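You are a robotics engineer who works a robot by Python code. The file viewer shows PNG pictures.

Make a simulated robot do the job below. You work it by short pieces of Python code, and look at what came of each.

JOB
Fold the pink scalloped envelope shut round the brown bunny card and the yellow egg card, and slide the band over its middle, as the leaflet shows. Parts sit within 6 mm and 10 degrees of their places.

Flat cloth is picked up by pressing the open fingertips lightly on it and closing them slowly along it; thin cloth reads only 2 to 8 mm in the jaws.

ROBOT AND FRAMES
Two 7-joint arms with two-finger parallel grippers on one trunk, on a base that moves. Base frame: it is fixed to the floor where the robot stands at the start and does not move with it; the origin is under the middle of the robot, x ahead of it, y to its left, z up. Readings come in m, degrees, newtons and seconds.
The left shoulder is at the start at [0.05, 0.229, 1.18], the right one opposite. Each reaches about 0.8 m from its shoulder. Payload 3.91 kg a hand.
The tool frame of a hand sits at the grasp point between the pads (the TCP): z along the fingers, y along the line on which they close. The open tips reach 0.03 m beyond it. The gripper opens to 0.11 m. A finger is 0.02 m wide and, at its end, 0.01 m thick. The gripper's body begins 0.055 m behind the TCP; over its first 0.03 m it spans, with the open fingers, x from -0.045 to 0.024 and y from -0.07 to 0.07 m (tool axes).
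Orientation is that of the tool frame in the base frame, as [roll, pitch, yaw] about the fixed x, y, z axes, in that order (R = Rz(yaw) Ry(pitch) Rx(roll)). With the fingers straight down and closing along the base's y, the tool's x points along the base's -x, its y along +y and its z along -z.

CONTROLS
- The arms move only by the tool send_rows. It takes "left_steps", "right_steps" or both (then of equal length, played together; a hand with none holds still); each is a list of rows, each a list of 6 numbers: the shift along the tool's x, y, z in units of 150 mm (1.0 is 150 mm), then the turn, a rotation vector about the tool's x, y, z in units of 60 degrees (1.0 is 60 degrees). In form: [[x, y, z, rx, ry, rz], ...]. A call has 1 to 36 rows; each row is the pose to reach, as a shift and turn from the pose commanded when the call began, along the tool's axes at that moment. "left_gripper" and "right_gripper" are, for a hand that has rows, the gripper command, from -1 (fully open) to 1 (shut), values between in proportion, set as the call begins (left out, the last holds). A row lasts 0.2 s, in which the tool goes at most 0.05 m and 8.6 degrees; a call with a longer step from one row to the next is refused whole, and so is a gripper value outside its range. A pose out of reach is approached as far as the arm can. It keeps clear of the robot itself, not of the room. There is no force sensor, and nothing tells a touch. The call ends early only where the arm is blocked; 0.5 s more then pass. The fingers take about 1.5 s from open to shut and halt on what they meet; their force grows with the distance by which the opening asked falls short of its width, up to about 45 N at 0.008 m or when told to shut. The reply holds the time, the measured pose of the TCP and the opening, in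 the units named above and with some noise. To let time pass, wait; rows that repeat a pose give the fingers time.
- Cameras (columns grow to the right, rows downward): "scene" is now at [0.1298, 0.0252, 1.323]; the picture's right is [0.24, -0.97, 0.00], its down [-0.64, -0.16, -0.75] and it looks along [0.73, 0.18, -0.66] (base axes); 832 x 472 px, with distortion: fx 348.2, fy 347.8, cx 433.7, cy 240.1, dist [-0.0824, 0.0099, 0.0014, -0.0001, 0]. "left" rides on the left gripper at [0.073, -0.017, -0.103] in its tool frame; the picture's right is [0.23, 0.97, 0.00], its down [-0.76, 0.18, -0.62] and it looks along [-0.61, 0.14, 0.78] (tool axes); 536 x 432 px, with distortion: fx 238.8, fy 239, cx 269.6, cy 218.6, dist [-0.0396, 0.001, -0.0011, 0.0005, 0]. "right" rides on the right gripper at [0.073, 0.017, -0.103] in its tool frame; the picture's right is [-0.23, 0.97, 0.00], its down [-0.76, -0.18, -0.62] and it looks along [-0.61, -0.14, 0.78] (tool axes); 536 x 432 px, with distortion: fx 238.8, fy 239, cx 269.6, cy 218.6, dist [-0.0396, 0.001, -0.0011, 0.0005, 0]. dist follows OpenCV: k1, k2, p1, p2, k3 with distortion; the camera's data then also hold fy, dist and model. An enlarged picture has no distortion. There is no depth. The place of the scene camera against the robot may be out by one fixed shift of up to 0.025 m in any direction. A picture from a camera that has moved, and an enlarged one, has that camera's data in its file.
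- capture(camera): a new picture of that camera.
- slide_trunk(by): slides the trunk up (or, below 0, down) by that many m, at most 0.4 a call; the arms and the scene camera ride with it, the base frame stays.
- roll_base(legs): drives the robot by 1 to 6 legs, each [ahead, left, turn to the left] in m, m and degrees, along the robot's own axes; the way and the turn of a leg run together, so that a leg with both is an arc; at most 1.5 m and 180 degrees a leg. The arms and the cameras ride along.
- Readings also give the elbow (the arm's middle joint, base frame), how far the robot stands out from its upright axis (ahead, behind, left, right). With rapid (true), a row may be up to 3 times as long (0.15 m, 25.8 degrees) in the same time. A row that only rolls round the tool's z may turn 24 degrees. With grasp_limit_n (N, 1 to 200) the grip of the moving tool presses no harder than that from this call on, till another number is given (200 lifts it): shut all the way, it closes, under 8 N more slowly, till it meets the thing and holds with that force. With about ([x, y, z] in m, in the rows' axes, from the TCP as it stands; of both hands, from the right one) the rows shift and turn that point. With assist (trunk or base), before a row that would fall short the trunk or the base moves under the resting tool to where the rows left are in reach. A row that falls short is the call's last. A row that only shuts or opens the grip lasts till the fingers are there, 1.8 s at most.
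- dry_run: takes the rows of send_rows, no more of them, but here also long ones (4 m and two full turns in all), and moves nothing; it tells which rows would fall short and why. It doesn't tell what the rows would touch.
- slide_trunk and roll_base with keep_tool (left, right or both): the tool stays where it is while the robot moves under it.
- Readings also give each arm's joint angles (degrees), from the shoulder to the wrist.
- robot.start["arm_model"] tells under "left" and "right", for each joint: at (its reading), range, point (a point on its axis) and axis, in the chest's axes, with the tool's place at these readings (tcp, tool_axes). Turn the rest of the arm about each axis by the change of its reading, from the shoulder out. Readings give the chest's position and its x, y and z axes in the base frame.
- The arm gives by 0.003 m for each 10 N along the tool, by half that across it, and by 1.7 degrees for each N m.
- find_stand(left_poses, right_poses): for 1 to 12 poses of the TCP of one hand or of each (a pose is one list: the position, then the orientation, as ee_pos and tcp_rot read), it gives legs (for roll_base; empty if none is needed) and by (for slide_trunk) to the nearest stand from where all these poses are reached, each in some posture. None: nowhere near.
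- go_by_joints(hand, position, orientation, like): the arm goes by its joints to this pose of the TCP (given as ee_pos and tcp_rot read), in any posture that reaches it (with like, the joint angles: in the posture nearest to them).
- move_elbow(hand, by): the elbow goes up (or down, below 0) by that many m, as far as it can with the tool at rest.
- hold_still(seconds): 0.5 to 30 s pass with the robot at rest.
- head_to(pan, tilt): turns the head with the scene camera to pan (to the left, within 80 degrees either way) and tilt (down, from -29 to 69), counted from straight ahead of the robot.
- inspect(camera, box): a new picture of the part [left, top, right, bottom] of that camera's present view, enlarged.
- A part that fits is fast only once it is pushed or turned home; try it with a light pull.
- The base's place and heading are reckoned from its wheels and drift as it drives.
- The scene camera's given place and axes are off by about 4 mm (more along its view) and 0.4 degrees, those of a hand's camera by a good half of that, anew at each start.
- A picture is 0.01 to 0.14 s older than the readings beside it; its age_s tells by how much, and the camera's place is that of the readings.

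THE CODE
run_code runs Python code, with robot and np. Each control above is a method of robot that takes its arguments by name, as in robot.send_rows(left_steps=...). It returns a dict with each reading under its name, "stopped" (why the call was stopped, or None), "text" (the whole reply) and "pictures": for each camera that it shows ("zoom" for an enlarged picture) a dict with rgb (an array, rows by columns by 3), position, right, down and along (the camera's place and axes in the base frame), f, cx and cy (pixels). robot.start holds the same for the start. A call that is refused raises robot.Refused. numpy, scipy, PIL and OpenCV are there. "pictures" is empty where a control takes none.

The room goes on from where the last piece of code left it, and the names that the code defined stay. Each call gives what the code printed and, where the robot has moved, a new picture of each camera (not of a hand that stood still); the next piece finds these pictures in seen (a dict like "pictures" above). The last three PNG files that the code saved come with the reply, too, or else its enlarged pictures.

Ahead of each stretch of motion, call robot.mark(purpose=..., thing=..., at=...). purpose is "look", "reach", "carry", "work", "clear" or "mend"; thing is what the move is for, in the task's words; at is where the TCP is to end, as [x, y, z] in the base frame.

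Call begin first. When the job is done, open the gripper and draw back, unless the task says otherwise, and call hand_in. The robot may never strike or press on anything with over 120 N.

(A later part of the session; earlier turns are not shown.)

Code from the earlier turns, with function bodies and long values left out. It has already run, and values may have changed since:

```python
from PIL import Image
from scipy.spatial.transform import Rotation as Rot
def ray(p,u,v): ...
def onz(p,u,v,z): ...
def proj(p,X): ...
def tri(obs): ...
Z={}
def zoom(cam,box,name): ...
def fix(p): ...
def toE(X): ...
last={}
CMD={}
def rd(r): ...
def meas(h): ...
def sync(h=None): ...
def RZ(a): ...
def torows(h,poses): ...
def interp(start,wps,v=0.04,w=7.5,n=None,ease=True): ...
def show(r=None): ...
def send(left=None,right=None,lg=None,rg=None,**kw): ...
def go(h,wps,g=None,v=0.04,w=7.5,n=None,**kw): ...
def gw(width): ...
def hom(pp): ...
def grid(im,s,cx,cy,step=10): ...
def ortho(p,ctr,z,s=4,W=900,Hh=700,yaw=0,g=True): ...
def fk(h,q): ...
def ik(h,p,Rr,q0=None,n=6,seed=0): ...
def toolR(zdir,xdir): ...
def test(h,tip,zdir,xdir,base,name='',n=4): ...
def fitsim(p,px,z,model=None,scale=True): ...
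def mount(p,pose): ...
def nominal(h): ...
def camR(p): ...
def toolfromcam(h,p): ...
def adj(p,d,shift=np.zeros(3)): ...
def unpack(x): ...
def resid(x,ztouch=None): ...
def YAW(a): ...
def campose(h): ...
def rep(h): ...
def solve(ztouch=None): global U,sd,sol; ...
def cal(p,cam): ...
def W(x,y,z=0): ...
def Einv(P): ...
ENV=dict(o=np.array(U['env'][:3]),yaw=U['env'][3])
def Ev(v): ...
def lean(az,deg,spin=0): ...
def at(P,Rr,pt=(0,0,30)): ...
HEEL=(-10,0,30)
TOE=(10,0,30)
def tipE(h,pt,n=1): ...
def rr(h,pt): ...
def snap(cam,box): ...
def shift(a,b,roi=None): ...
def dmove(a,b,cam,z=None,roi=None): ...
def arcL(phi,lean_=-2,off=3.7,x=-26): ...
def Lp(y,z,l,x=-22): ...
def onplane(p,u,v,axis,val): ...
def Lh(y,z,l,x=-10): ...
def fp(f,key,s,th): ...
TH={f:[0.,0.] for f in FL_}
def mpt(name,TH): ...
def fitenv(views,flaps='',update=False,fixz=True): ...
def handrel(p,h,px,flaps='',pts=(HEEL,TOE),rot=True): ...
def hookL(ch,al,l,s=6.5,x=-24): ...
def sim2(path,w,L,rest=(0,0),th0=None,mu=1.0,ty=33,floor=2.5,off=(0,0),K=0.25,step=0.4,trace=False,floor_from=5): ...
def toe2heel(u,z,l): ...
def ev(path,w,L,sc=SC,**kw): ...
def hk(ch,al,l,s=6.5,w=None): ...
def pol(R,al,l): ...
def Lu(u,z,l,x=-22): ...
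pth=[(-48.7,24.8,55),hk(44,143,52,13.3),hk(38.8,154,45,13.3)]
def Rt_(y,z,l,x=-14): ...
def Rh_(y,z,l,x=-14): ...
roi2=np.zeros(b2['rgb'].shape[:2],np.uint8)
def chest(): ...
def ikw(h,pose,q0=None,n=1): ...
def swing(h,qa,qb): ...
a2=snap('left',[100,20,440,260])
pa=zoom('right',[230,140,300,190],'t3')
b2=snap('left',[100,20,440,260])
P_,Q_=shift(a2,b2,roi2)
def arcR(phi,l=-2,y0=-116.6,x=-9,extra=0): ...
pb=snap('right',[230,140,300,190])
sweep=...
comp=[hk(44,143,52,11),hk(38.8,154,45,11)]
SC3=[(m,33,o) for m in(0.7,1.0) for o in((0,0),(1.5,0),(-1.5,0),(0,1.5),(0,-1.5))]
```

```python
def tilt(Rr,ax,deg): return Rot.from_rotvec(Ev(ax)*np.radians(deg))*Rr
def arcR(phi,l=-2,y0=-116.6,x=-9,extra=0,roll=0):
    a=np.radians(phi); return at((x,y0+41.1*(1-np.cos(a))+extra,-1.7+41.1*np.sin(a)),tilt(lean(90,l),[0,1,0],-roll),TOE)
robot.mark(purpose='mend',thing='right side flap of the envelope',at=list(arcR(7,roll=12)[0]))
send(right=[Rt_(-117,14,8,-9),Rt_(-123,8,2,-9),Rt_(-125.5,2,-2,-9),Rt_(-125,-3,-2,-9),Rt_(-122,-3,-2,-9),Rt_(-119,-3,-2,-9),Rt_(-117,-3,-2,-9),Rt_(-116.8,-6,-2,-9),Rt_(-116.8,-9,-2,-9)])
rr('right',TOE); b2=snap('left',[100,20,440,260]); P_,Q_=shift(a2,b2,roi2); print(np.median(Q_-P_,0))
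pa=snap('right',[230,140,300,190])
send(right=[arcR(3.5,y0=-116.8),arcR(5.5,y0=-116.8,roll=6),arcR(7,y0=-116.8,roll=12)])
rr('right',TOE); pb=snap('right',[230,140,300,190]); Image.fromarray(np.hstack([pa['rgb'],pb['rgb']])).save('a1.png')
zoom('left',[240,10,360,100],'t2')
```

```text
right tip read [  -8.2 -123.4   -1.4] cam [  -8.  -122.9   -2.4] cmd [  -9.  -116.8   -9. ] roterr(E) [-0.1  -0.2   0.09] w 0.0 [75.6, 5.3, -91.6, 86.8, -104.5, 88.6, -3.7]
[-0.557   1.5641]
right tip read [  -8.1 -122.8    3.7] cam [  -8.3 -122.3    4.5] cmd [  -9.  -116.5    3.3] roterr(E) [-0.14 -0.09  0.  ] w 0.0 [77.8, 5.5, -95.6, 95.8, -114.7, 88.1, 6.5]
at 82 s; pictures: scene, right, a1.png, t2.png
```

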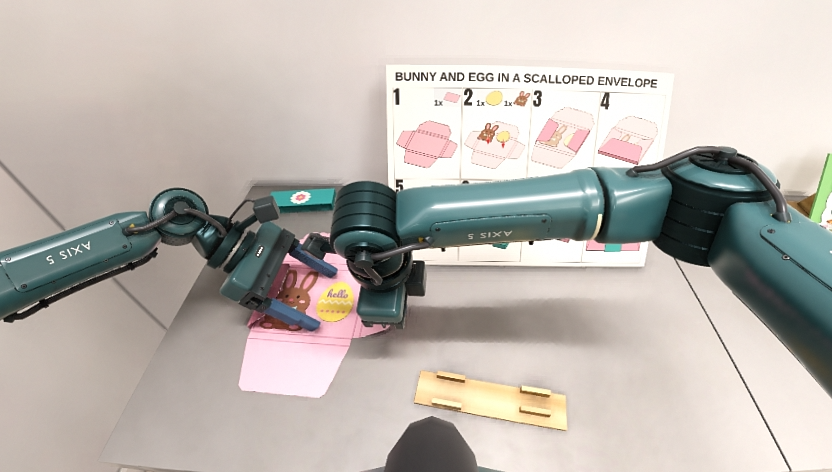

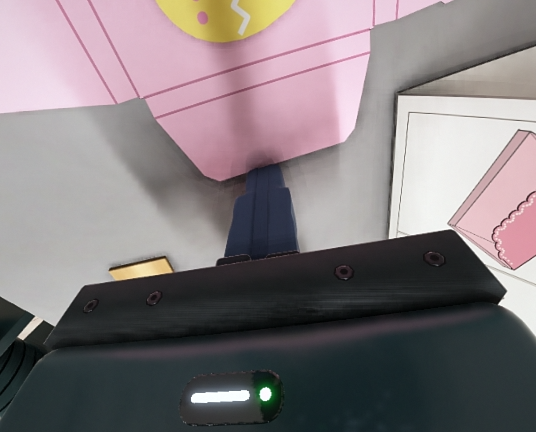

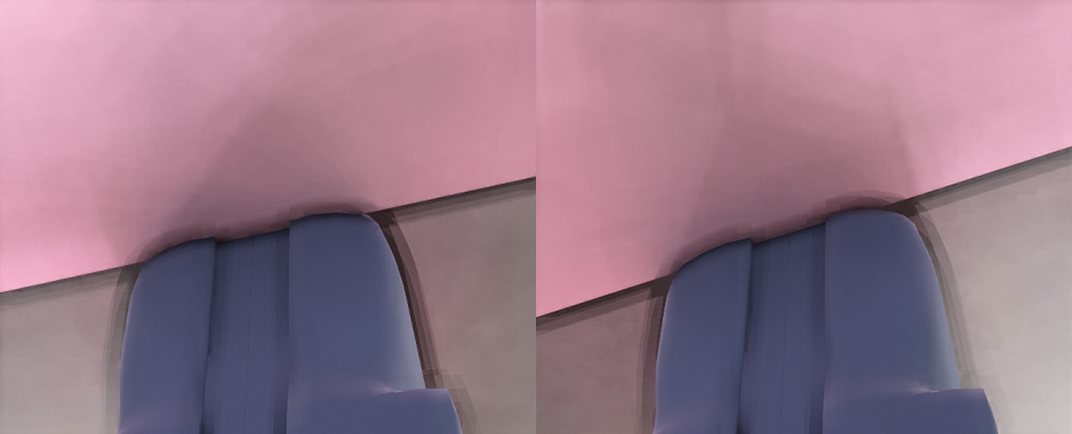

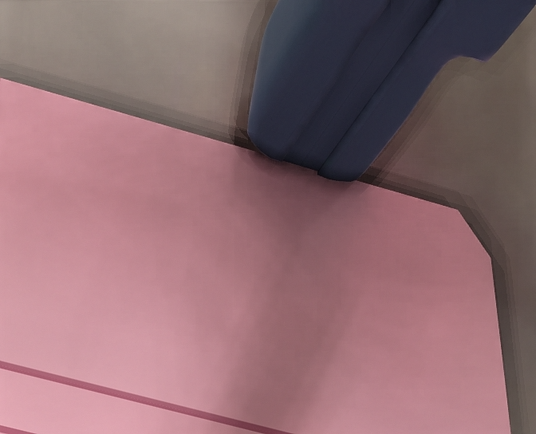

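```python
robot.mark(purpose='work',thing='right side flap of the envelope',at=list(Rh_(-30,8,45)[0]))
def Ru(u,z,l,x=-9,roll=0,dy=4.8): return at((x,-(73.9+u)+dy,z-1),tilt(lean(90,l),[0,1,0],-roll),HEEL)
ps=[arcR(13,3,-116.8,roll=12),arcR(20,9,-116.8,roll=12),arcR(27,14,-116.8,extra=0.4,roll=11)]
ps+=interp(ps[-1],[Ru(*toe2heel(34,20,18),roll=8),Ru(*toe2heel(11,21,24))],v=0.008,w=4)
print(len(ps),robot.dry_run(right_steps=torows('right',ps))['text'])
send(right=ps)
rr('right',TOE)
zoom('left',[160,0,420,180],'t2'); zoom('right',[120,20,420,240],'t3')
```

```text
8 every row is in reach
right tip read [ -8.3 -84.9  20. ] cam [ -9.3 -84.3  20.7] cmd [ -9.  -80.1  20. ] roterr(E) [-0.2  -0.09  0.04] w 0.0 [70.4, 15.9, -85.7, 96.9, -106.3, 67.3, -6.3]
at 84 s; pictures: scene, right, t2.png, t3.png
```

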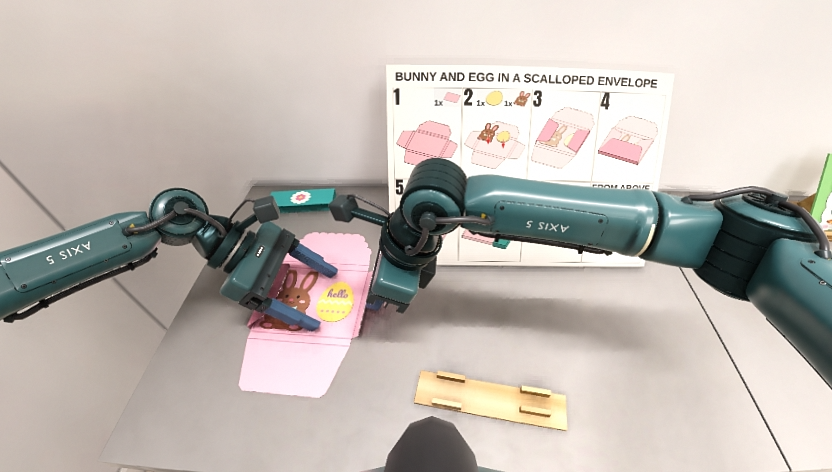

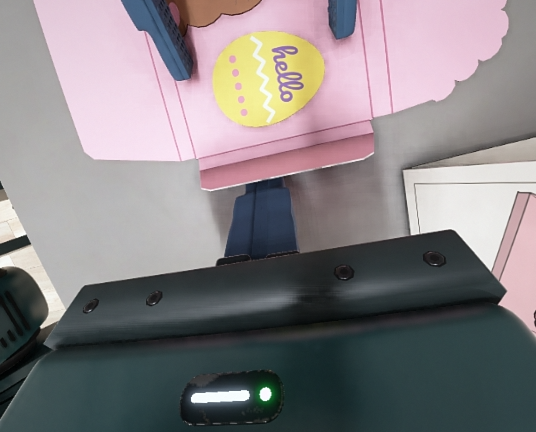

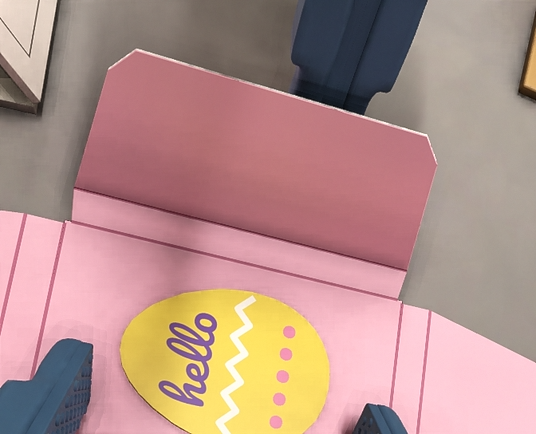

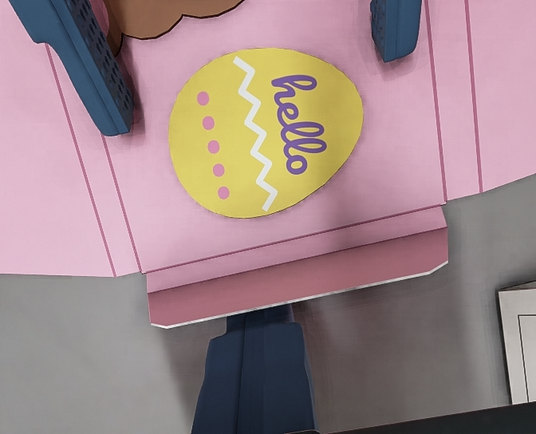

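```python
TH['R']=[35,45]
o,x=handrel(Z['t3'],'right',{'NR':(141,273),'FR':(445,204),'No-':(115,276),'Fo-':(482,191),'Ro-':(148,293),'Ro+':(446,227),'R0-':(151,323),'R1-':(167,327),'R1+':(432,272),'R0+':(447,262)},'R')
rr('right',HEEL)
cmdH=tipE('right',HEEL)[2]; print('cmd-env',cmdH-o[0])
```

```text
env off [ 2.13  3.91  0.65  0.   -0.03  0.46] rms 1.05 {'R': array([30.7, 43.7])} tool pts [[-12.3, -106.4, 12.0], [-12.1, -88.1, 20.1]]
right tip read [  -8.3 -103.2   11.9] cam [  -9.3 -102.6   12.7] cmd [ -9.  -98.4  11.9] roterr(E) [-0.2  -0.09  0.04] w 0.0 [70.4, 15.9, -85.7, 96.9, -106.3, 67.3, -6.3]
cmd-env [ 3.2752  8.0224 -0.1598]
at 84 s; pictures: none, as the robot has not moved
```

```python
def Ru(u,z,l,x=-6,roll=0,dy=8.0): return at((x,-(73.9+u)+dy,z-0.2),tilt(lean(90,l),[0,1,0],-roll),HEEL)
ps=interp(CMD['right'],[Ru(*toe2heel(-4,28,32)),Ru(-12,20,42),Ru(-28,19,50),Ru(*pol(54.2,153,55))],v=0.010,w=4.5)
print(len(ps),robot.dry_run(right_steps=torows('right',ps))['text'])
q,e,el=ikw('right',ps[-1]); cp,cR=chest(); print(q,Einv(cp+cR.apply(el)))
send(right=ps)
rr('right',HEEL); print(Einv(last['right_elbow']))
zoom('left',[160,20,420,200],'t2'); zoom('right',[120,20,420,260],'t3'); zoom('scene',[290,255,410,350],'t1')
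```

```text
9 every row is in reach
[  59.6527   16.3966  -82.3508   93.1175 -103.6839   36.4955  -18.8611] [ -80.8544 -483.0897  168.5304]
right tip read [ -6.5 -23.3  23.8] cam [ -5.9 -21.4  23.8] cmd [ -6.  -17.6  24.4] roterr(E) [0.2  0.11 0.35] w 0.0 [56.4, 16.7, -78.4, 93.5, -104.5, 39.4, -21.2]
[ -87.966  -486.3671  153.9   ]
at 87 s; pictures: scene, right, t2.png, t3.png, t1.png
```

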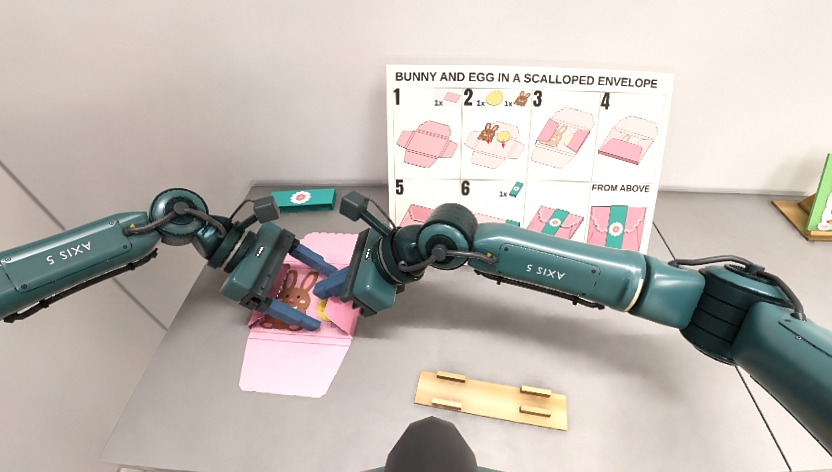

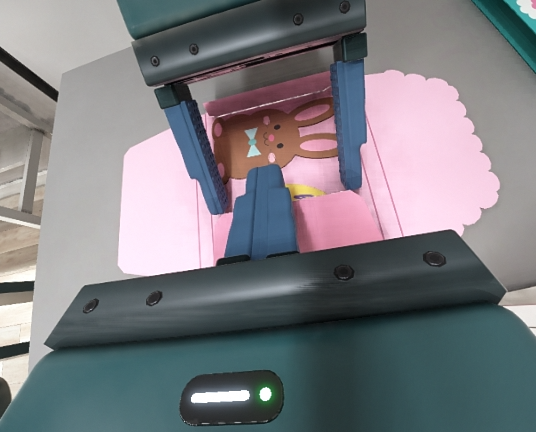

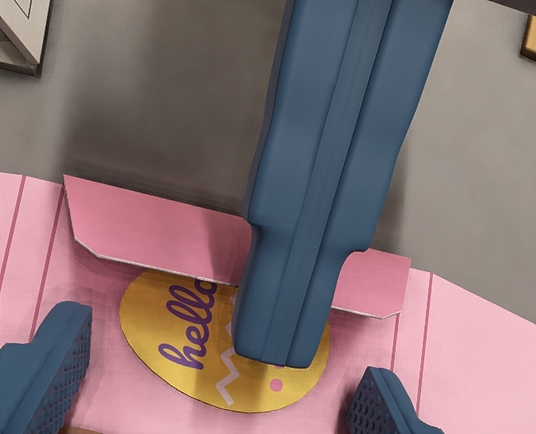

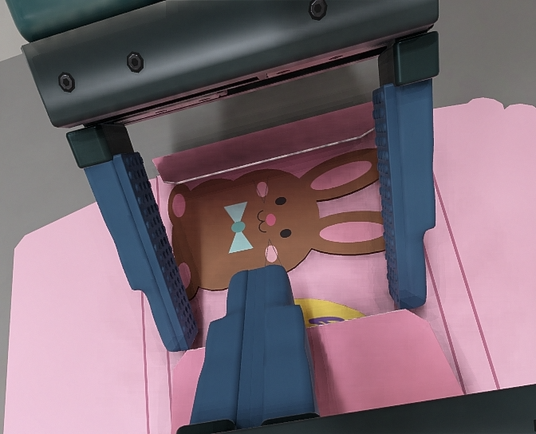

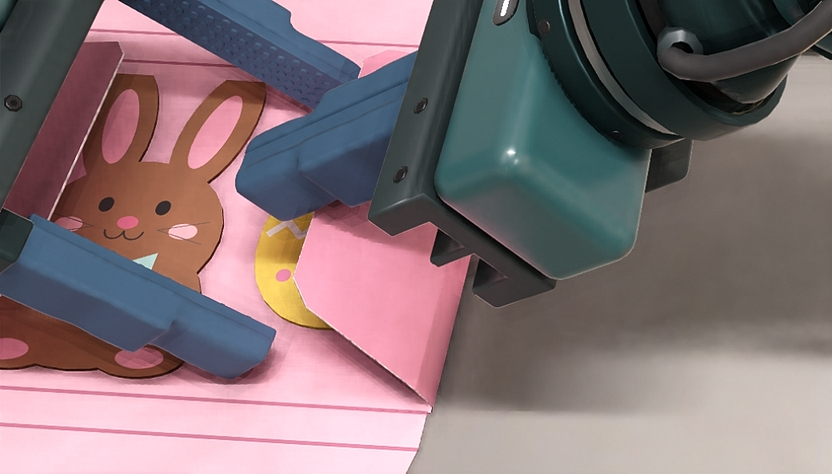

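```python
TH['R']=[110,35]
x=fitenv([(Z['t1'],'scene',{'NR':(430,411),'No-':(418,448),'Ro-':(414,388),'R0-':(306,308),'R1-':(293,273)}),
  (Z['t2'],'left',{'No-':(432,272),'Fo-':(24,175),'Ro+':(64,175),'Ro-':(411,258),'R0+':(76,237),'R1+':(99,254),'R1-':(383,316),'R0-':(401,311)})],'R')
TH['R']=list(x[-2:])
o,x=handrel(Z['t3'],'right',{'R1+':(406,309),'R0+':(429,321),'R0-':(173,356),'L1+':(360,134),'L0+':(372,127),'Lo-':(152,159),'N0+':(22,234),'N1+':(15,248)})
print(mpt('R1+',TH),tipE('right',HEEL)[2]-o[0])
```

```text
shift [2.29 2.84 0.42] cams [ 1.4 -0.8  0.2 -1.4  0.8  1.3] rms 1.07 {'R': array([109.4,  36.2])} sd [1.4 1.6]
env off [ 1.82  4.93 -0.75 -0.07  0.22  0.39] rms 2.69 {} tool pts [[-8.0, -26.3, 24.5], [-7.9, -14.9, 40.9]]
[ 39.4    -36.374   33.3717] [ 1.9539  8.7109 -0.0928]
at 87 s; pictures: none, as the robot has not moved
```

```python
u0,z0=pol(54.2,153,55)[:2]
wp=[Ru(u0+(u+0.5+48.7),z0+(z-24.8)-0.3,l) for u,z,l in pth[1:]]
ps=interp(CMD['right'],wp,v=0.004,w=2.5)
send(right=ps)
rr('right',HEEL)
zoom('left',[160,20,420,200],'t2'); zoom('scene',[290,255,410,350],'t1')
```

```text
right tip read [ -6.  -28.1   9.2] cam [ -6.9 -27.1   8.2] cmd [ -6.  -22.5   6.9] roterr(E) [-0.   -0.14 -0.16] w 0.0 [60.5, 13.7, -81.5, 92.0, -109.0, 47.6, -13.7]
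at 88 s; pictures: scene, right, t2.png, t1.png
```

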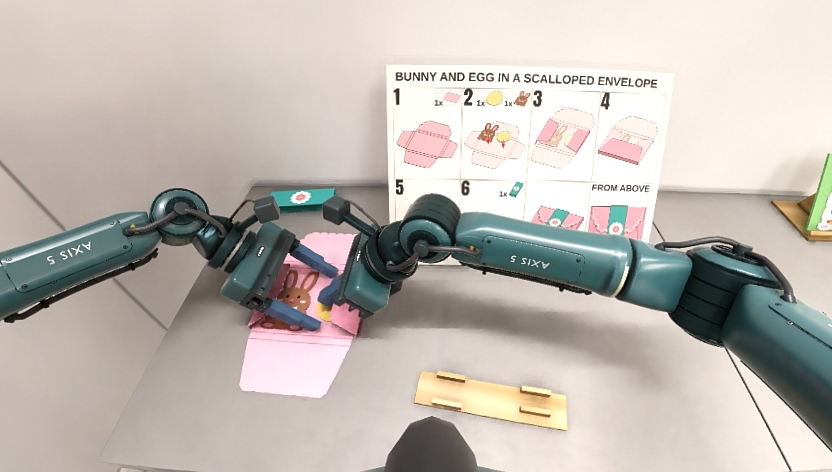

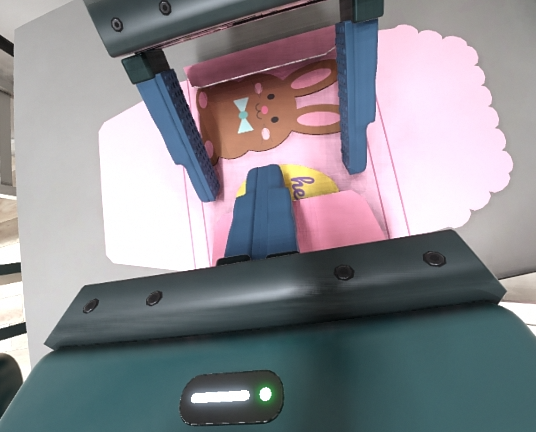

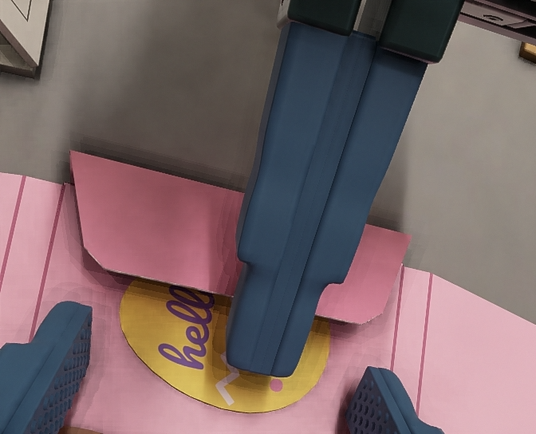

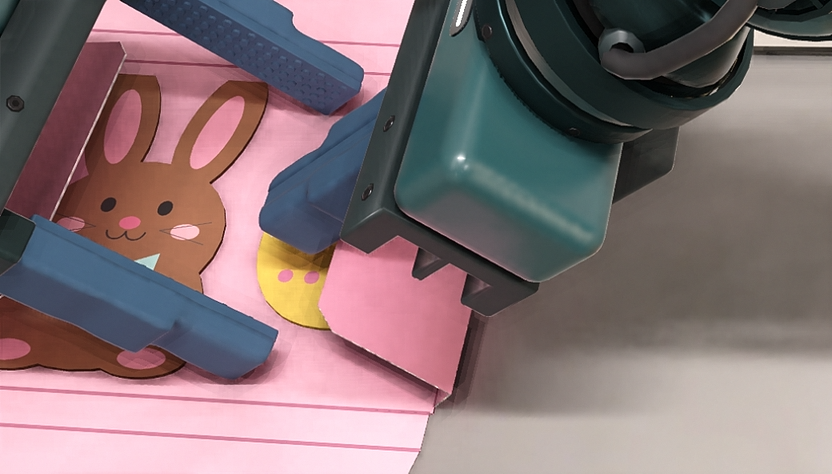

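```python
TH['R']=[58,108]
x=fitenv([(Z['t1'],'scene',{'NR':(432,412),'No-':(420,449),'Ro-':(451,394),'R0-':(332,330),'R1-':(319,305)}),
  (Z['t2'],'left',{'No-':(432,272),'Fo-':(24,175),'FR':(64,183),'NR':(402,265),'Ro+':(70,151),'Ro-':(411,234),'R0+':(85,247),'R1+':(106,269),'R1-':(366,323),'R0-':(383,312)})],'R')
```

```text
shift [1.8  2.69 0.42] cams [ 1.3 -0.5 -0.  -1.3  0.5  0.1] rms 0.99 {'R': array([ 55.4, 110.2])} sd [1.5 1.6]
at 88 s; pictures: none, as the robot has not moved
```

```python
ENV['o']=W(1.8,2.7,0); ENV['yaw']+=0.42; TH['R']=[78,73]
def Nt(x,z,l,y=-8,roll=0): return at((x,y,z),tilt(lean(0,l),[1,0,0],roll),TOE)
def Nh(x,z,l,y=-8,roll=0): return at((x,y,z),tilt(lean(0,l),[1,0,0],roll),HEEL)
robot.mark(purpose='reach',thing='bottom flap of the envelope',at=list(Nt(-146,-2,-2)[0]))
h0=tipE('right',HEEL)[2]; l0_=tipE('left',HEEL)[2]; print(h0,l0_)
rel=interp(CMD['right'],[Rh_(h0[1]+4,h0[2]+12,46,h0[0]),Rh_(h0[1]-2,46,46,h0[0]-4)],v=0.014,ease=False)
rp=rel+interp(rel[-1],[at((-70,-45,70),lean(55,22),HEEL),at((-140,-14,45),lean(10,2),TOE),Nt(-150,9,-2)],v=0.035,w=7.8)
lp=[CMD['left']]*2+interp(CMD['left'],[Lh(-14,10,45,3),Lh(-13,14,45,45),Lh(-13,8,45,84),Lh(-13,4,45,85)],v=0.02)
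print(len(rp),len(lp),robot.dry_run(left_steps=torows('left',lp+[lp[-1]]*(len(rp)-len(lp))),right_steps=torows('right',rp))['text'])
q,e,el=ikw('right',rp[-1]); print(q,e,el)
```

```text
[ -7.9847 -25.1719   6.9106] [ -1.4151 -15.69    -5.    ]
18 9 every row is in reach
[ 79.8648 -18.7741 -98.8299  84.2083 -97.122   82.9883 107.7627] 0.0032321534744823126 [ 0.3321 -0.1105 -0.0536]
at 88 s; pictures: scene
```

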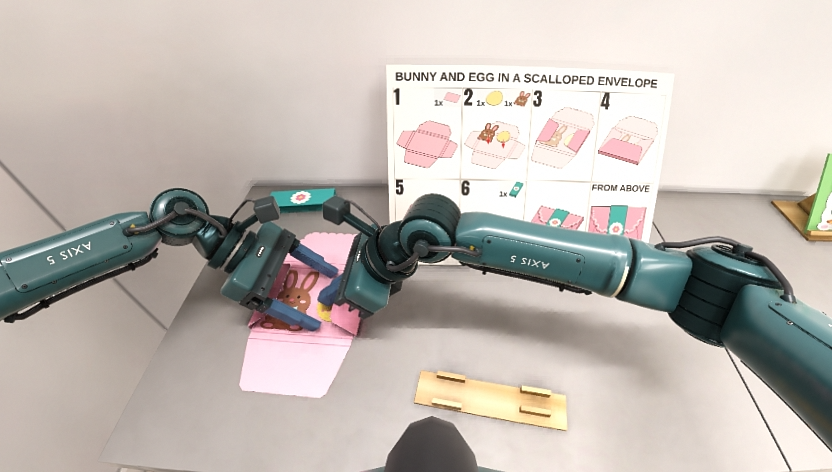

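```python
YN=-30
def Nt(x,z,l,y=YN,roll=0): return at((x,y,z),tilt(lean(0,l),[1,0,0],roll),TOE)
def Nh(x,z,l,y=YN,roll=0): return at((x,y,z),tilt(lean(0,l),[1,0,0],roll),HEEL)
for ps_ in (Nt(-146,-2,-2),Nt(-100,40,20),Nh(-40,18,35),Nh(17,39,55)): print(np.round(ikw('right',ps_,q0=[80,-15,-98,85,-97,83,107])[0]))
rel=interp(CMD['right'],[Rh_(h0[1]+4,h0[2]+12,46,h0[0]),Rh_(h0[1]-2,46,46,h0[0]-4),at((-25,-40,62),lean(82,42),HEEL)],v=0.016,ease=False)
lp=[CMD['left']]*(len(rel)-2)+[Lh(-15,3,45,-1.4),Lh(-14,11,45,0)]
send(left=lp,right=rel)
rp=interp(CMD['right'],[at((-80,-50,70),lean(50,22),HEEL),at((-140,-34,45),lean(10,2),TOE),Nt(-150,9,-2)],v=0.035,w=7.8)
lp=interp(CMD['left'],[Lh(-13,14,45,45),Lh(-13,9,45,84),Lh(-13,6,45,85)],v=0.02)
send(left=lp,right=rp,lg=gw(0.060))
rr('left',HEEL); rr('right',TOE)
zoom('left',[160,60,520,290],'t2'); zoom('right',[100,0,440,220],'t3'); zoom('scene',[225,228,415,408],'t1')
```

```text
[  79.  -15. -100.   89.  -99.   82.  109.]
[  88.  -18. -102.   94. -111.   88.  119.]
[  84.  -17. -106.   89. -128.   90.  116.]
[  84.  -19. -112.   86. -145.   94.  119.]
left tip read [ 85.9 -11.4   5.9] cam [ 84.8 -12.9   4.1] cmd [ 85. -13.   6.] roterr(E) [ 0.2   0.07 -0.11] w 0.0603 [61.8, 45.8, -73.0, 76.4, -63.9, 66.7, -77.5]
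right tip read [-150.7  -34.7   10.4] cam [-150.3  -34.7   11.2] cmd [-150.  -30.    9.] roterr(E) [ 0.   -0.1   0.06] w 0.0 [68.8, -13.1, -90.3, 91.3, -108.9, 94.3, 107.4]
at 93 s; pictures: scene, right, left, t2.png, t3.png, t1.png
```

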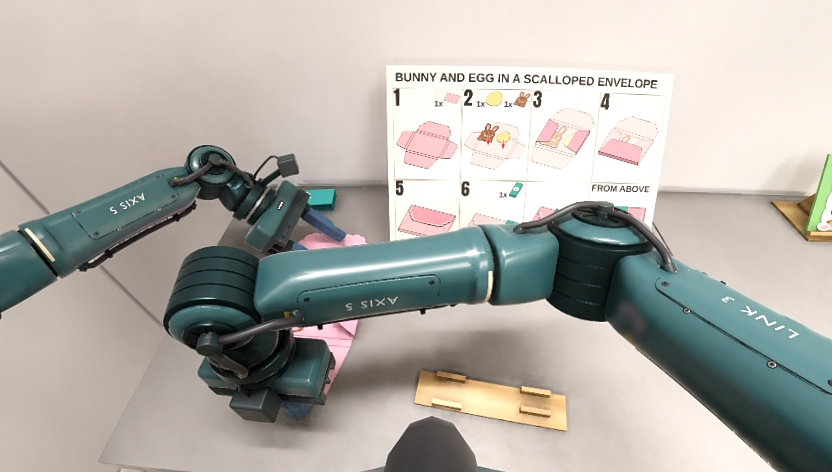

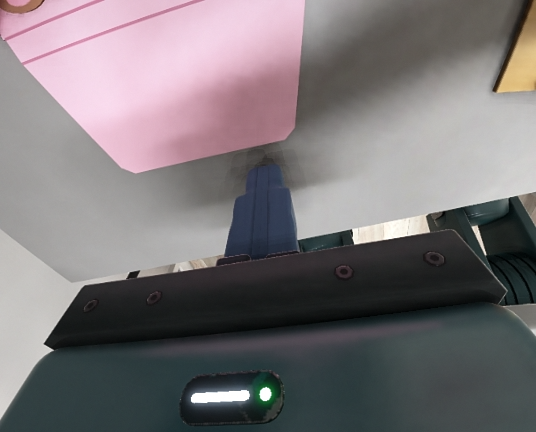

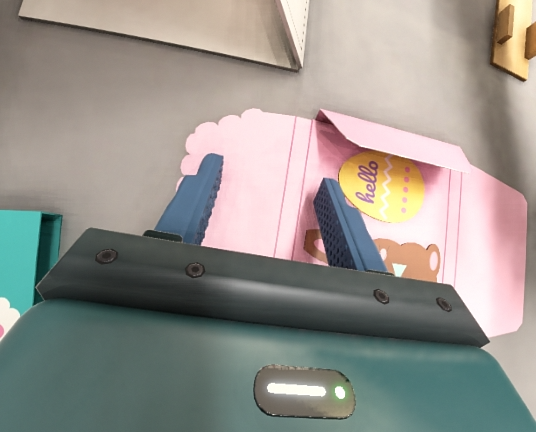

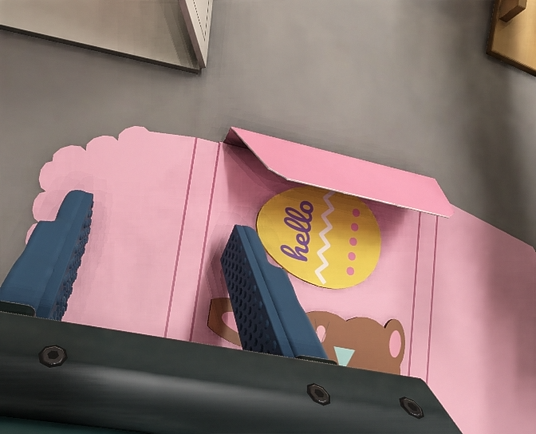

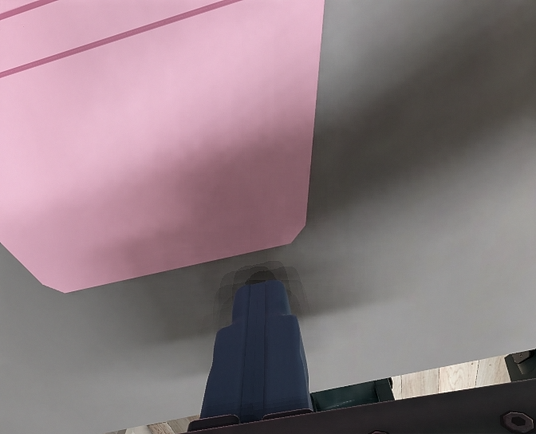

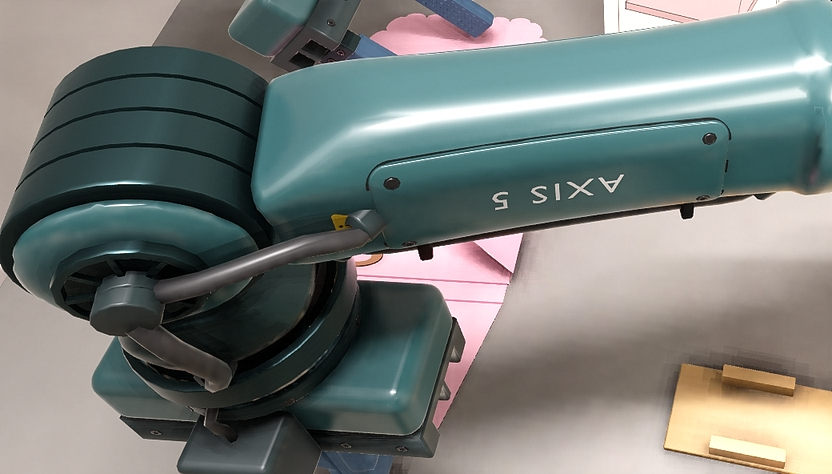

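```python
o,x=handrel(seen['right'],'right',{'N1+':(135,173),'N0+':(120,168),'N1-':(286,139),'N0-':(294,128),'No+':(22,64),'NL':(3,41)})
print('cmd-env right',tipE('right',TOE)[2]-o[1])
o,x=handrel(Z['t2'],'left',{'FR':(219,141),'Fo-':(196,137),'Ro+':(232,127),'Ro-':(437,179),'R0+':(269,170),'R1+':(288,180),'R1-':(446,217),'R0-':(452,215),'N0-':(533,246)},'R',pts=((-10,35,30),(-10,-35,30),(-10,30,30),HEEL))
print('cmd-env left',tipE('left',HEEL)[2]-o[3])
```

```text
env off [ 0.81  1.98  1.35 -0.1   0.04  0.41] rms 1.35 {} tool pts [[-171.4, -35.5, 10.4], [-151.4, -35.6, 9.7]]
cmd-env right [ 1.3766  5.6002 -0.7224]
env off [ 0.57 -1.12 -1.51  0.12  0.34 -0.41] rms 1.77 {'R': array([73.7, 71.6])} tool pts [[49.2, -11.3, 6.0], [119.2, -11.1, 6.2], [54.2, -11.3, 6.0], [84.2, -11.2, 6.1]]
cmd-env left [ 0.7595 -1.8076 -0.1   ]
at 93 s; pictures: none, as the robot has not moved
```

```python
robot.mark(purpose='work',thing='bottom flap of the envelope',at=list(Nh(-40,12,35)[0]))
send(left=[Lh(-13,1,45,85.5),Lh(-13,-3,45,85.5),Lh(-13,-6,45,85.5)],right=[Nt(-147,3,-2),Nt(-144.5,-1,-2),Nt(-143,-3,-2),Nt(-141,-3,-2)])
a2=snap('left',[160,60,520,290]); p0_=snap('right',[230,140,300,190]); rr('right',TOE)
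send(right=[Nt(-138.5,-3,-2),Nt(-136,-3,-2),Nt(-135.6,-6,-2),Nt(-135.6,-9,-2)])
rr('right',TOE); rr('left',HEEL)
b2=snap('left',[160,60,520,290]); roi3=np.zeros(b2['rgb'].shape[:2],np.uint8); roi3[160:360,270:420]=255
P_,Q_=shift(a2,b2,roi3); print(np.median(Q_-P_,0))
pa=snap('right',[230,140,300,190]); Image.fromarray(np.hstack([p0_['rgb'],pa['rgb']])).save('a1.png')
```

```text
right tip read [-141.8  -35.8   -2.2] cam [-142.1  -35.3   -3.1] cmd [-141.  -30.   -3.] roterr(E) [0.2  0.   0.26] w 0.0 [68.0, -12.6, -91.3, 89.3, -109.6, 92.7, 105.2]
right tip read [-138.   -34.4   -1.7] cam [-138.3  -33.1   -1.1] cmd [-135.6  -30.    -9. ] roterr(E) [0.4  0.2  0.25] w 0.0 [68.1, -12.5, -91.1, 88.6, -109.3, 92.3, 104.2]
left tip read [ 87.7 -11.8  -0.4] cam [ 88.  -11.5  -0.6] cmd [ 85.5 -13.   -6. ] roterr(E) [-0.3  -0.28  0.25] w 0.0597 [60.8, 45.1, -72.6, 74.7, -63.5, 66.2, -79.0]
[-2.6927 -3.1039]
at 95 s; pictures: scene, right, left, a1.png
```

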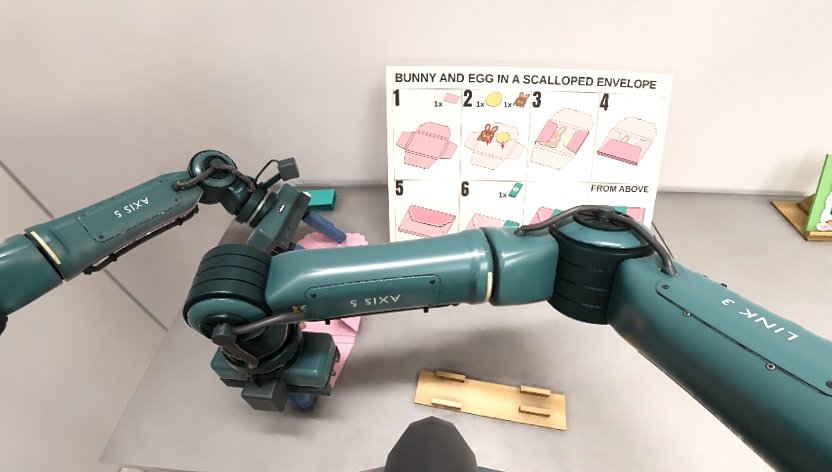

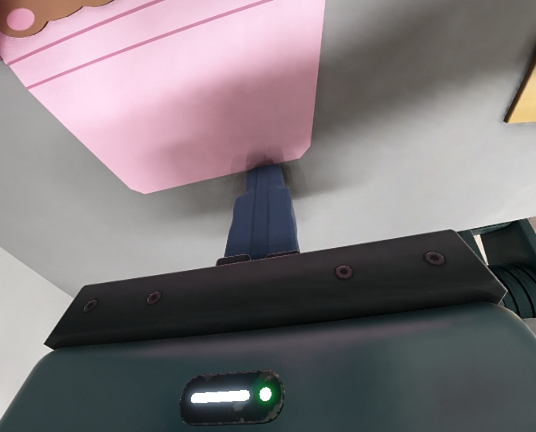

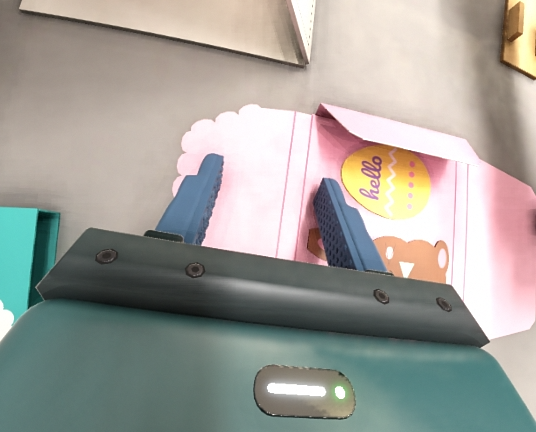

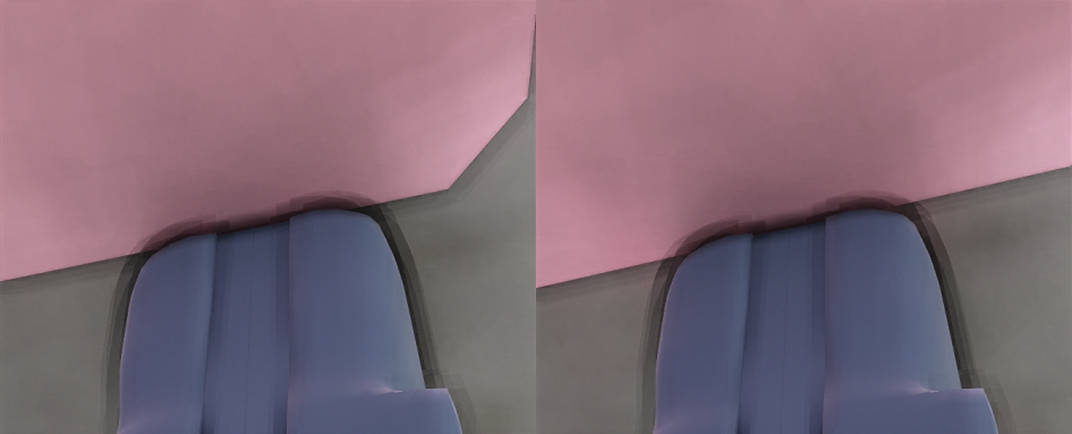

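```python
def arcN(phi,l=-2,x0=-135.3,roll=0,extra=0):
    a=np.radians(phi); return Nt(x0+71.4*(1-np.cos(a))+extra,-1.7+71.4*np.sin(a),l,roll=roll)
send(right=[arcN(2),arcN(3.2,roll=6),arcN(4.2,roll=12)])
rr('right',TOE); rr('left',HEEL)
b2=snap('left',[160,60,520,290]); P_,Q_=shift(a2,b2,roi3); print(np.median(Q_-P_,0))
pb=snap('right',[230,140,300,190]); Image.fromarray(np.hstack([pa['rgb'],pb['rgb']])).save('a1.png')
```

```text
right tip read [-134.7  -32.3    2.9] cam [-137.   -31.7    2.6] cmd [-135.1  -30.     3.5] roterr(E) [0.19 0.05 0.24] w 0.0 [65.9, -4.5, -89.4, 98.7, -114.6, 83.6, 105.1]
left tip read [ 87.7 -11.8  -0.5] cam [ 88.1 -11.5  -0.7] cmd [ 85.5 -13.   -6. ] roterr(E) [-0.4  -0.28  0.15] w 0.06 [60.8, 45.2, -72.6, 74.9, -63.5, 66.2, -79.0]
[-3.3701 -3.4552]
at 97 s; pictures: scene, right, a1.png
```

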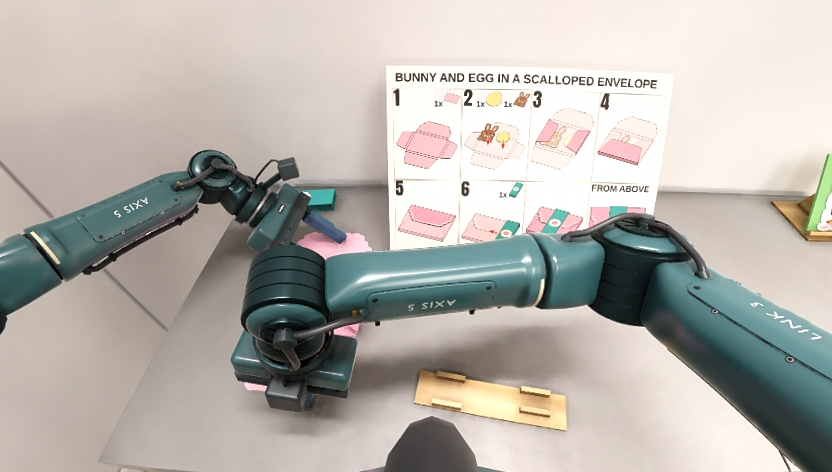

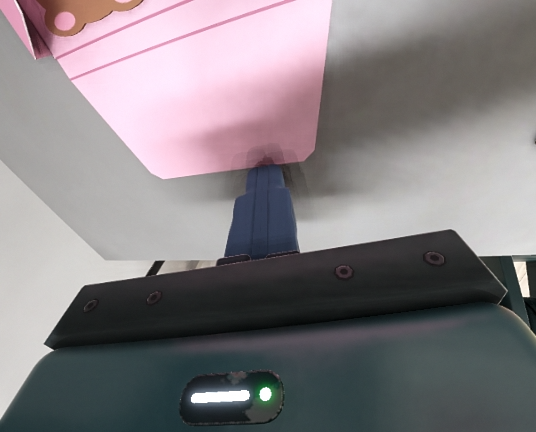

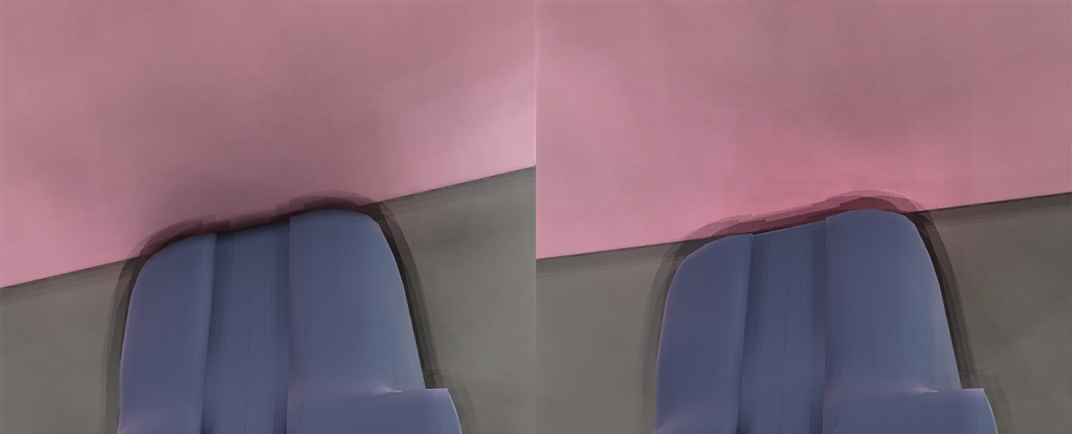

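```python
Image.fromarray(np.hstack([a2['rgb'],b2['rgb']])).save('a1.png')
P_,Q_=shift(a2,b2); A_=cal(b2,'left')
for u,v in zip(P_,Q_):
    X=Einv(onz(A_,*u,ENV['o'][2])); Y=Einv(onz(A_,*v,ENV['o'][2]))
    if abs(X[1])<80 and -150<X[0]<150: print(np.round(X[:2]),np.round(Y-X,1)[:2],end=' | ')
zoom('right',[0,0,380,240],'t3')
```

```text
[123.  28.] [-0.1  0.1] | [41. 28.] [0.2 0. ] | [ 13. -33.] [ 2.3 -1. ] | [ 52. -30.] [0.2 0.1] | [ 21. -26.] [ 2.1 -0.9] | [  8. -22.] [ 2.2 -1.1] | [-57. -64.] [ 2.9 -2.5] | [-52.  28.] [ 0.6 -0.1] | [75. 28.] [1. 0.] | [-24.  20.] [ 0.7 -1.9] | [-13.  20.] [ 1.2 -1.7] | [121. -30.] [-0.1  0.1] | [114. -62.] [3.3 1.4] | [-39.   5.] [ 1.5 -2. ] | [ 21. -41.] [ 2.5 -0.9] | [128. -54.] [3.  1.7] | [142. -30.] [2.4 2.2] | [10.  7.] [ 1.4 -1. ] | [-19.  28.] [ 1.  -0.2] | [ 64. -73.] [3.3 0.1] | [ 76. -73.] [3.3 0.4] | [-68. -64.] [ 2.8 -2.9] | [142. -14.] [0.9 1.9] | [-4. 18.] [ 1.1 -1.1] | [-67.  39.] [ 0.3 -0.2] | [ 10. -45.] [ 2.6 -1. ] | [ 23. -65.] [ 3.6 -0.6] | [142. -45.] [2.8 2.1] | [ 34. -68.] [ 3.9 -0.5] | [64. 28.] [0.6 0.1] | [135. -15.] [-0.3  0.1] | [-17.   5.] [ 1.6 -1.5] | [-79.  52.] [0.1 0. ] | [123.  46.] [0. 0.] | [145.  -2.] [0.6 4.4] | [122.  16.] [-0.1  0. ] | [121.   9.] [-0.1  0. ] | [-7. 28.] [0.4 0.1] |
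at 97 s; pictures: a1.png, t3.png
```

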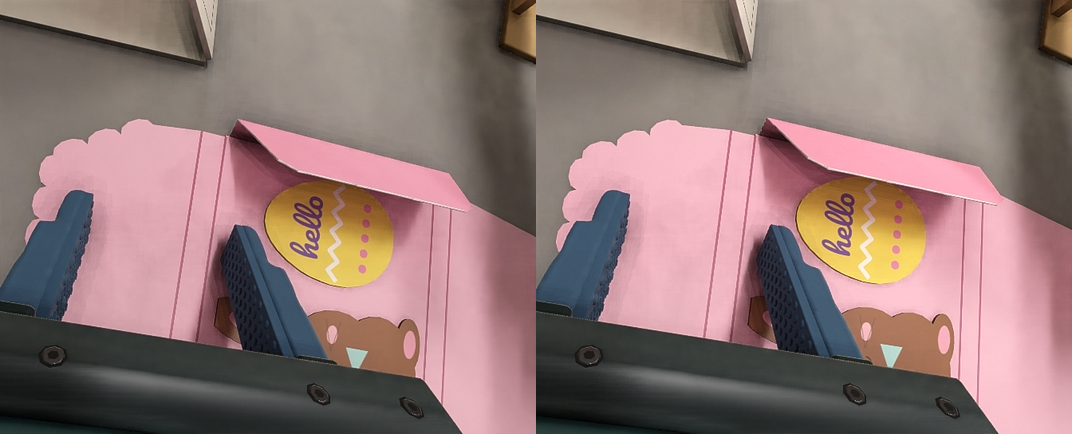

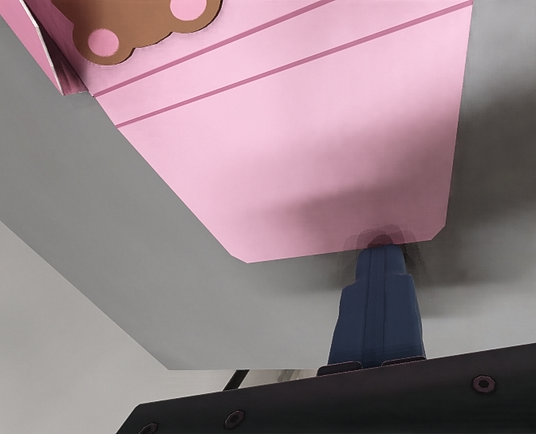

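```python
o,x=handrel(Z['t3'],'right',{'N1+':(247,263),'N0+':(231,256),'N1-':(432,240),'N0-':(444,224),'No+':(117,127),'NL':(93,96),'No-':(472,4)})
lft=CMD['left']
ENV['o']=W(x[0],x[1],0); ENV['yaw']+=x[5]
rr('right',TOE); rr('left',HEEL)
```

```text
env off [ 2.53 -0.49 -0.43  0.13  0.15  1.81] rms 0.8 {} tool pts [[-160.5, -26.4, 3.4], [-140.5, -26.8, 2.8]]
right tip read [-138.2  -27.5    2.9] cam [-140.5  -26.8    2.6] cmd [-138.5  -25.1    3.5] roterr(E) [0.19 0.04 0.24] w 0.0 [65.9, -4.5, -89.4, 98.7, -114.6, 83.6, 105.1]
left tip read [ 84.7 -14.   -0.5] cam [ 85.2 -13.7  -0.7] cmd [ 82.5 -15.1  -6. ] roterr(E) [-0.41 -0.27  0.15] w 0.06 [60.8, 45.2, -72.6, 74.9, -63.5, 66.2, -79.0]
at 97 s; pictures: none, as the robot has not moved
```

```python
YN=-8
def Nt(x,z,l,y=YN,roll=0): return at((x,y,z),tilt(lean(0,l),[1,0,0],roll),TOE)
def Nh(x,z,l,y=YN,roll=0): return at((x,y,z),tilt(lean(0,l),[1,0,0],roll),HEEL)
robot.mark(purpose='mend',thing='bottom flap of the envelope',at=list(Nt(-135.5,-9.5,-2)[0]))
lp=[(lft[0]+[0,0,-0.002],lft[1]),(lft[0]+[0,0,-0.0035],lft[1])]
rp=[Nt(-143,5,-2,-20,7),Nt(-145,3,-2,-11,2),Nt(-145,0,-2),Nt(-144,-3,-2),Nt(-141,-3,-2),Nt(-138,-3,-2),Nt(-135.8,-3,-2),Nt(-135.5,-6,-2),Nt(-135.5,-9.5,-2)]
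a2=snap('left',[160,60,520,290])
send(left=lp,right=rp)
rr('right',TOE); rr('left',HEEL)
b2=snap('left',[160,60,520,290]); P_,Q_=shift(a2,b2,roi3); print(np.median(Q_-P_,0))
pb=snap('right',[230,140,300,190]); Image.fromarray(np.hstack([pa['rgb'],pb['rgb']])).save('a1.png')
```

```text
right tip read [-139.6  -12.9   -1.9] cam [-140.3  -11.8   -3. ] cmd [-135.5   -8.    -9.5] roterr(E) [0.5  0.3  0.23] w 0.0 [68.5, -15.6, -91.3, 83.8, -108.7, 91.5, 101.1]
left tip read [ 83.7 -15.9  -2.4] cam [ 83.7 -17.6  -2.7] cmd [ 82.5 -15.1  -9.5] roterr(E) [-0.71 -0.26  0.05] w 0.0606 [60.6, 44.9, -72.5, 74.5, -63.3, 66.3, -79.4]
[-4.7871  2.5503]
at 99 s; pictures: scene, right, a1.png
```

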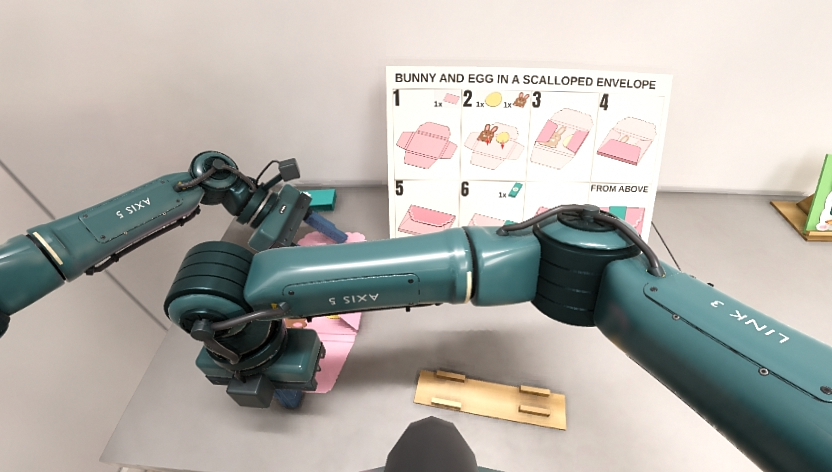

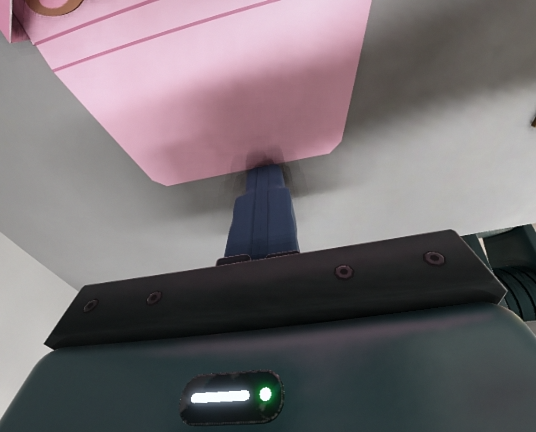

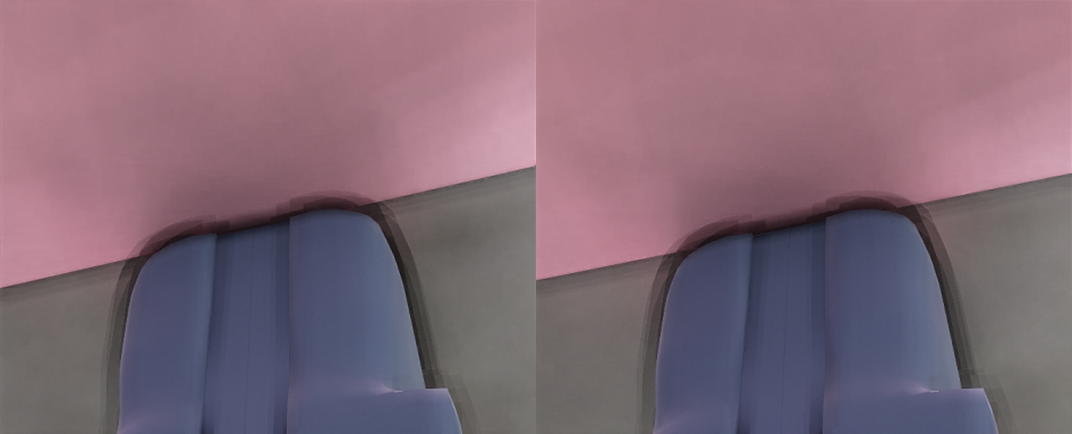

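```python
def arcN(phi,l=-2,x0=-135.2,roll=0,extra=0):
    a=np.radians(phi); return Nt(x0+71.4*(1-np.cos(a))+extra,-1.7+71.4*np.sin(a),l,roll=roll)
send(right=[arcN(3.2)])
rr('right',TOE)
b3=snap('left',[160,60,520,290]); P_,Q_=shift(b2,b3,roi3); print(np.median(Q_-P_,0))
pc=snap('right',[230,140,300,190]); Image.fromarray(np.hstack([pb['rgb'],pc['rgb']])).save('a1.png')
```

```text
right tip read [-139.   -12.3    1.8] cam [-138.8  -12.8    2.3] cmd [-135.1   -8.     2.3] roterr(E) [0.2  0.5  0.04] w 0.0 [69.0, -15.6, -90.7, 84.1, -108.2, 92.2, 101.3]
[-0.5862 -0.1473]
at 100 s; pictures: scene, right, a1.png
```

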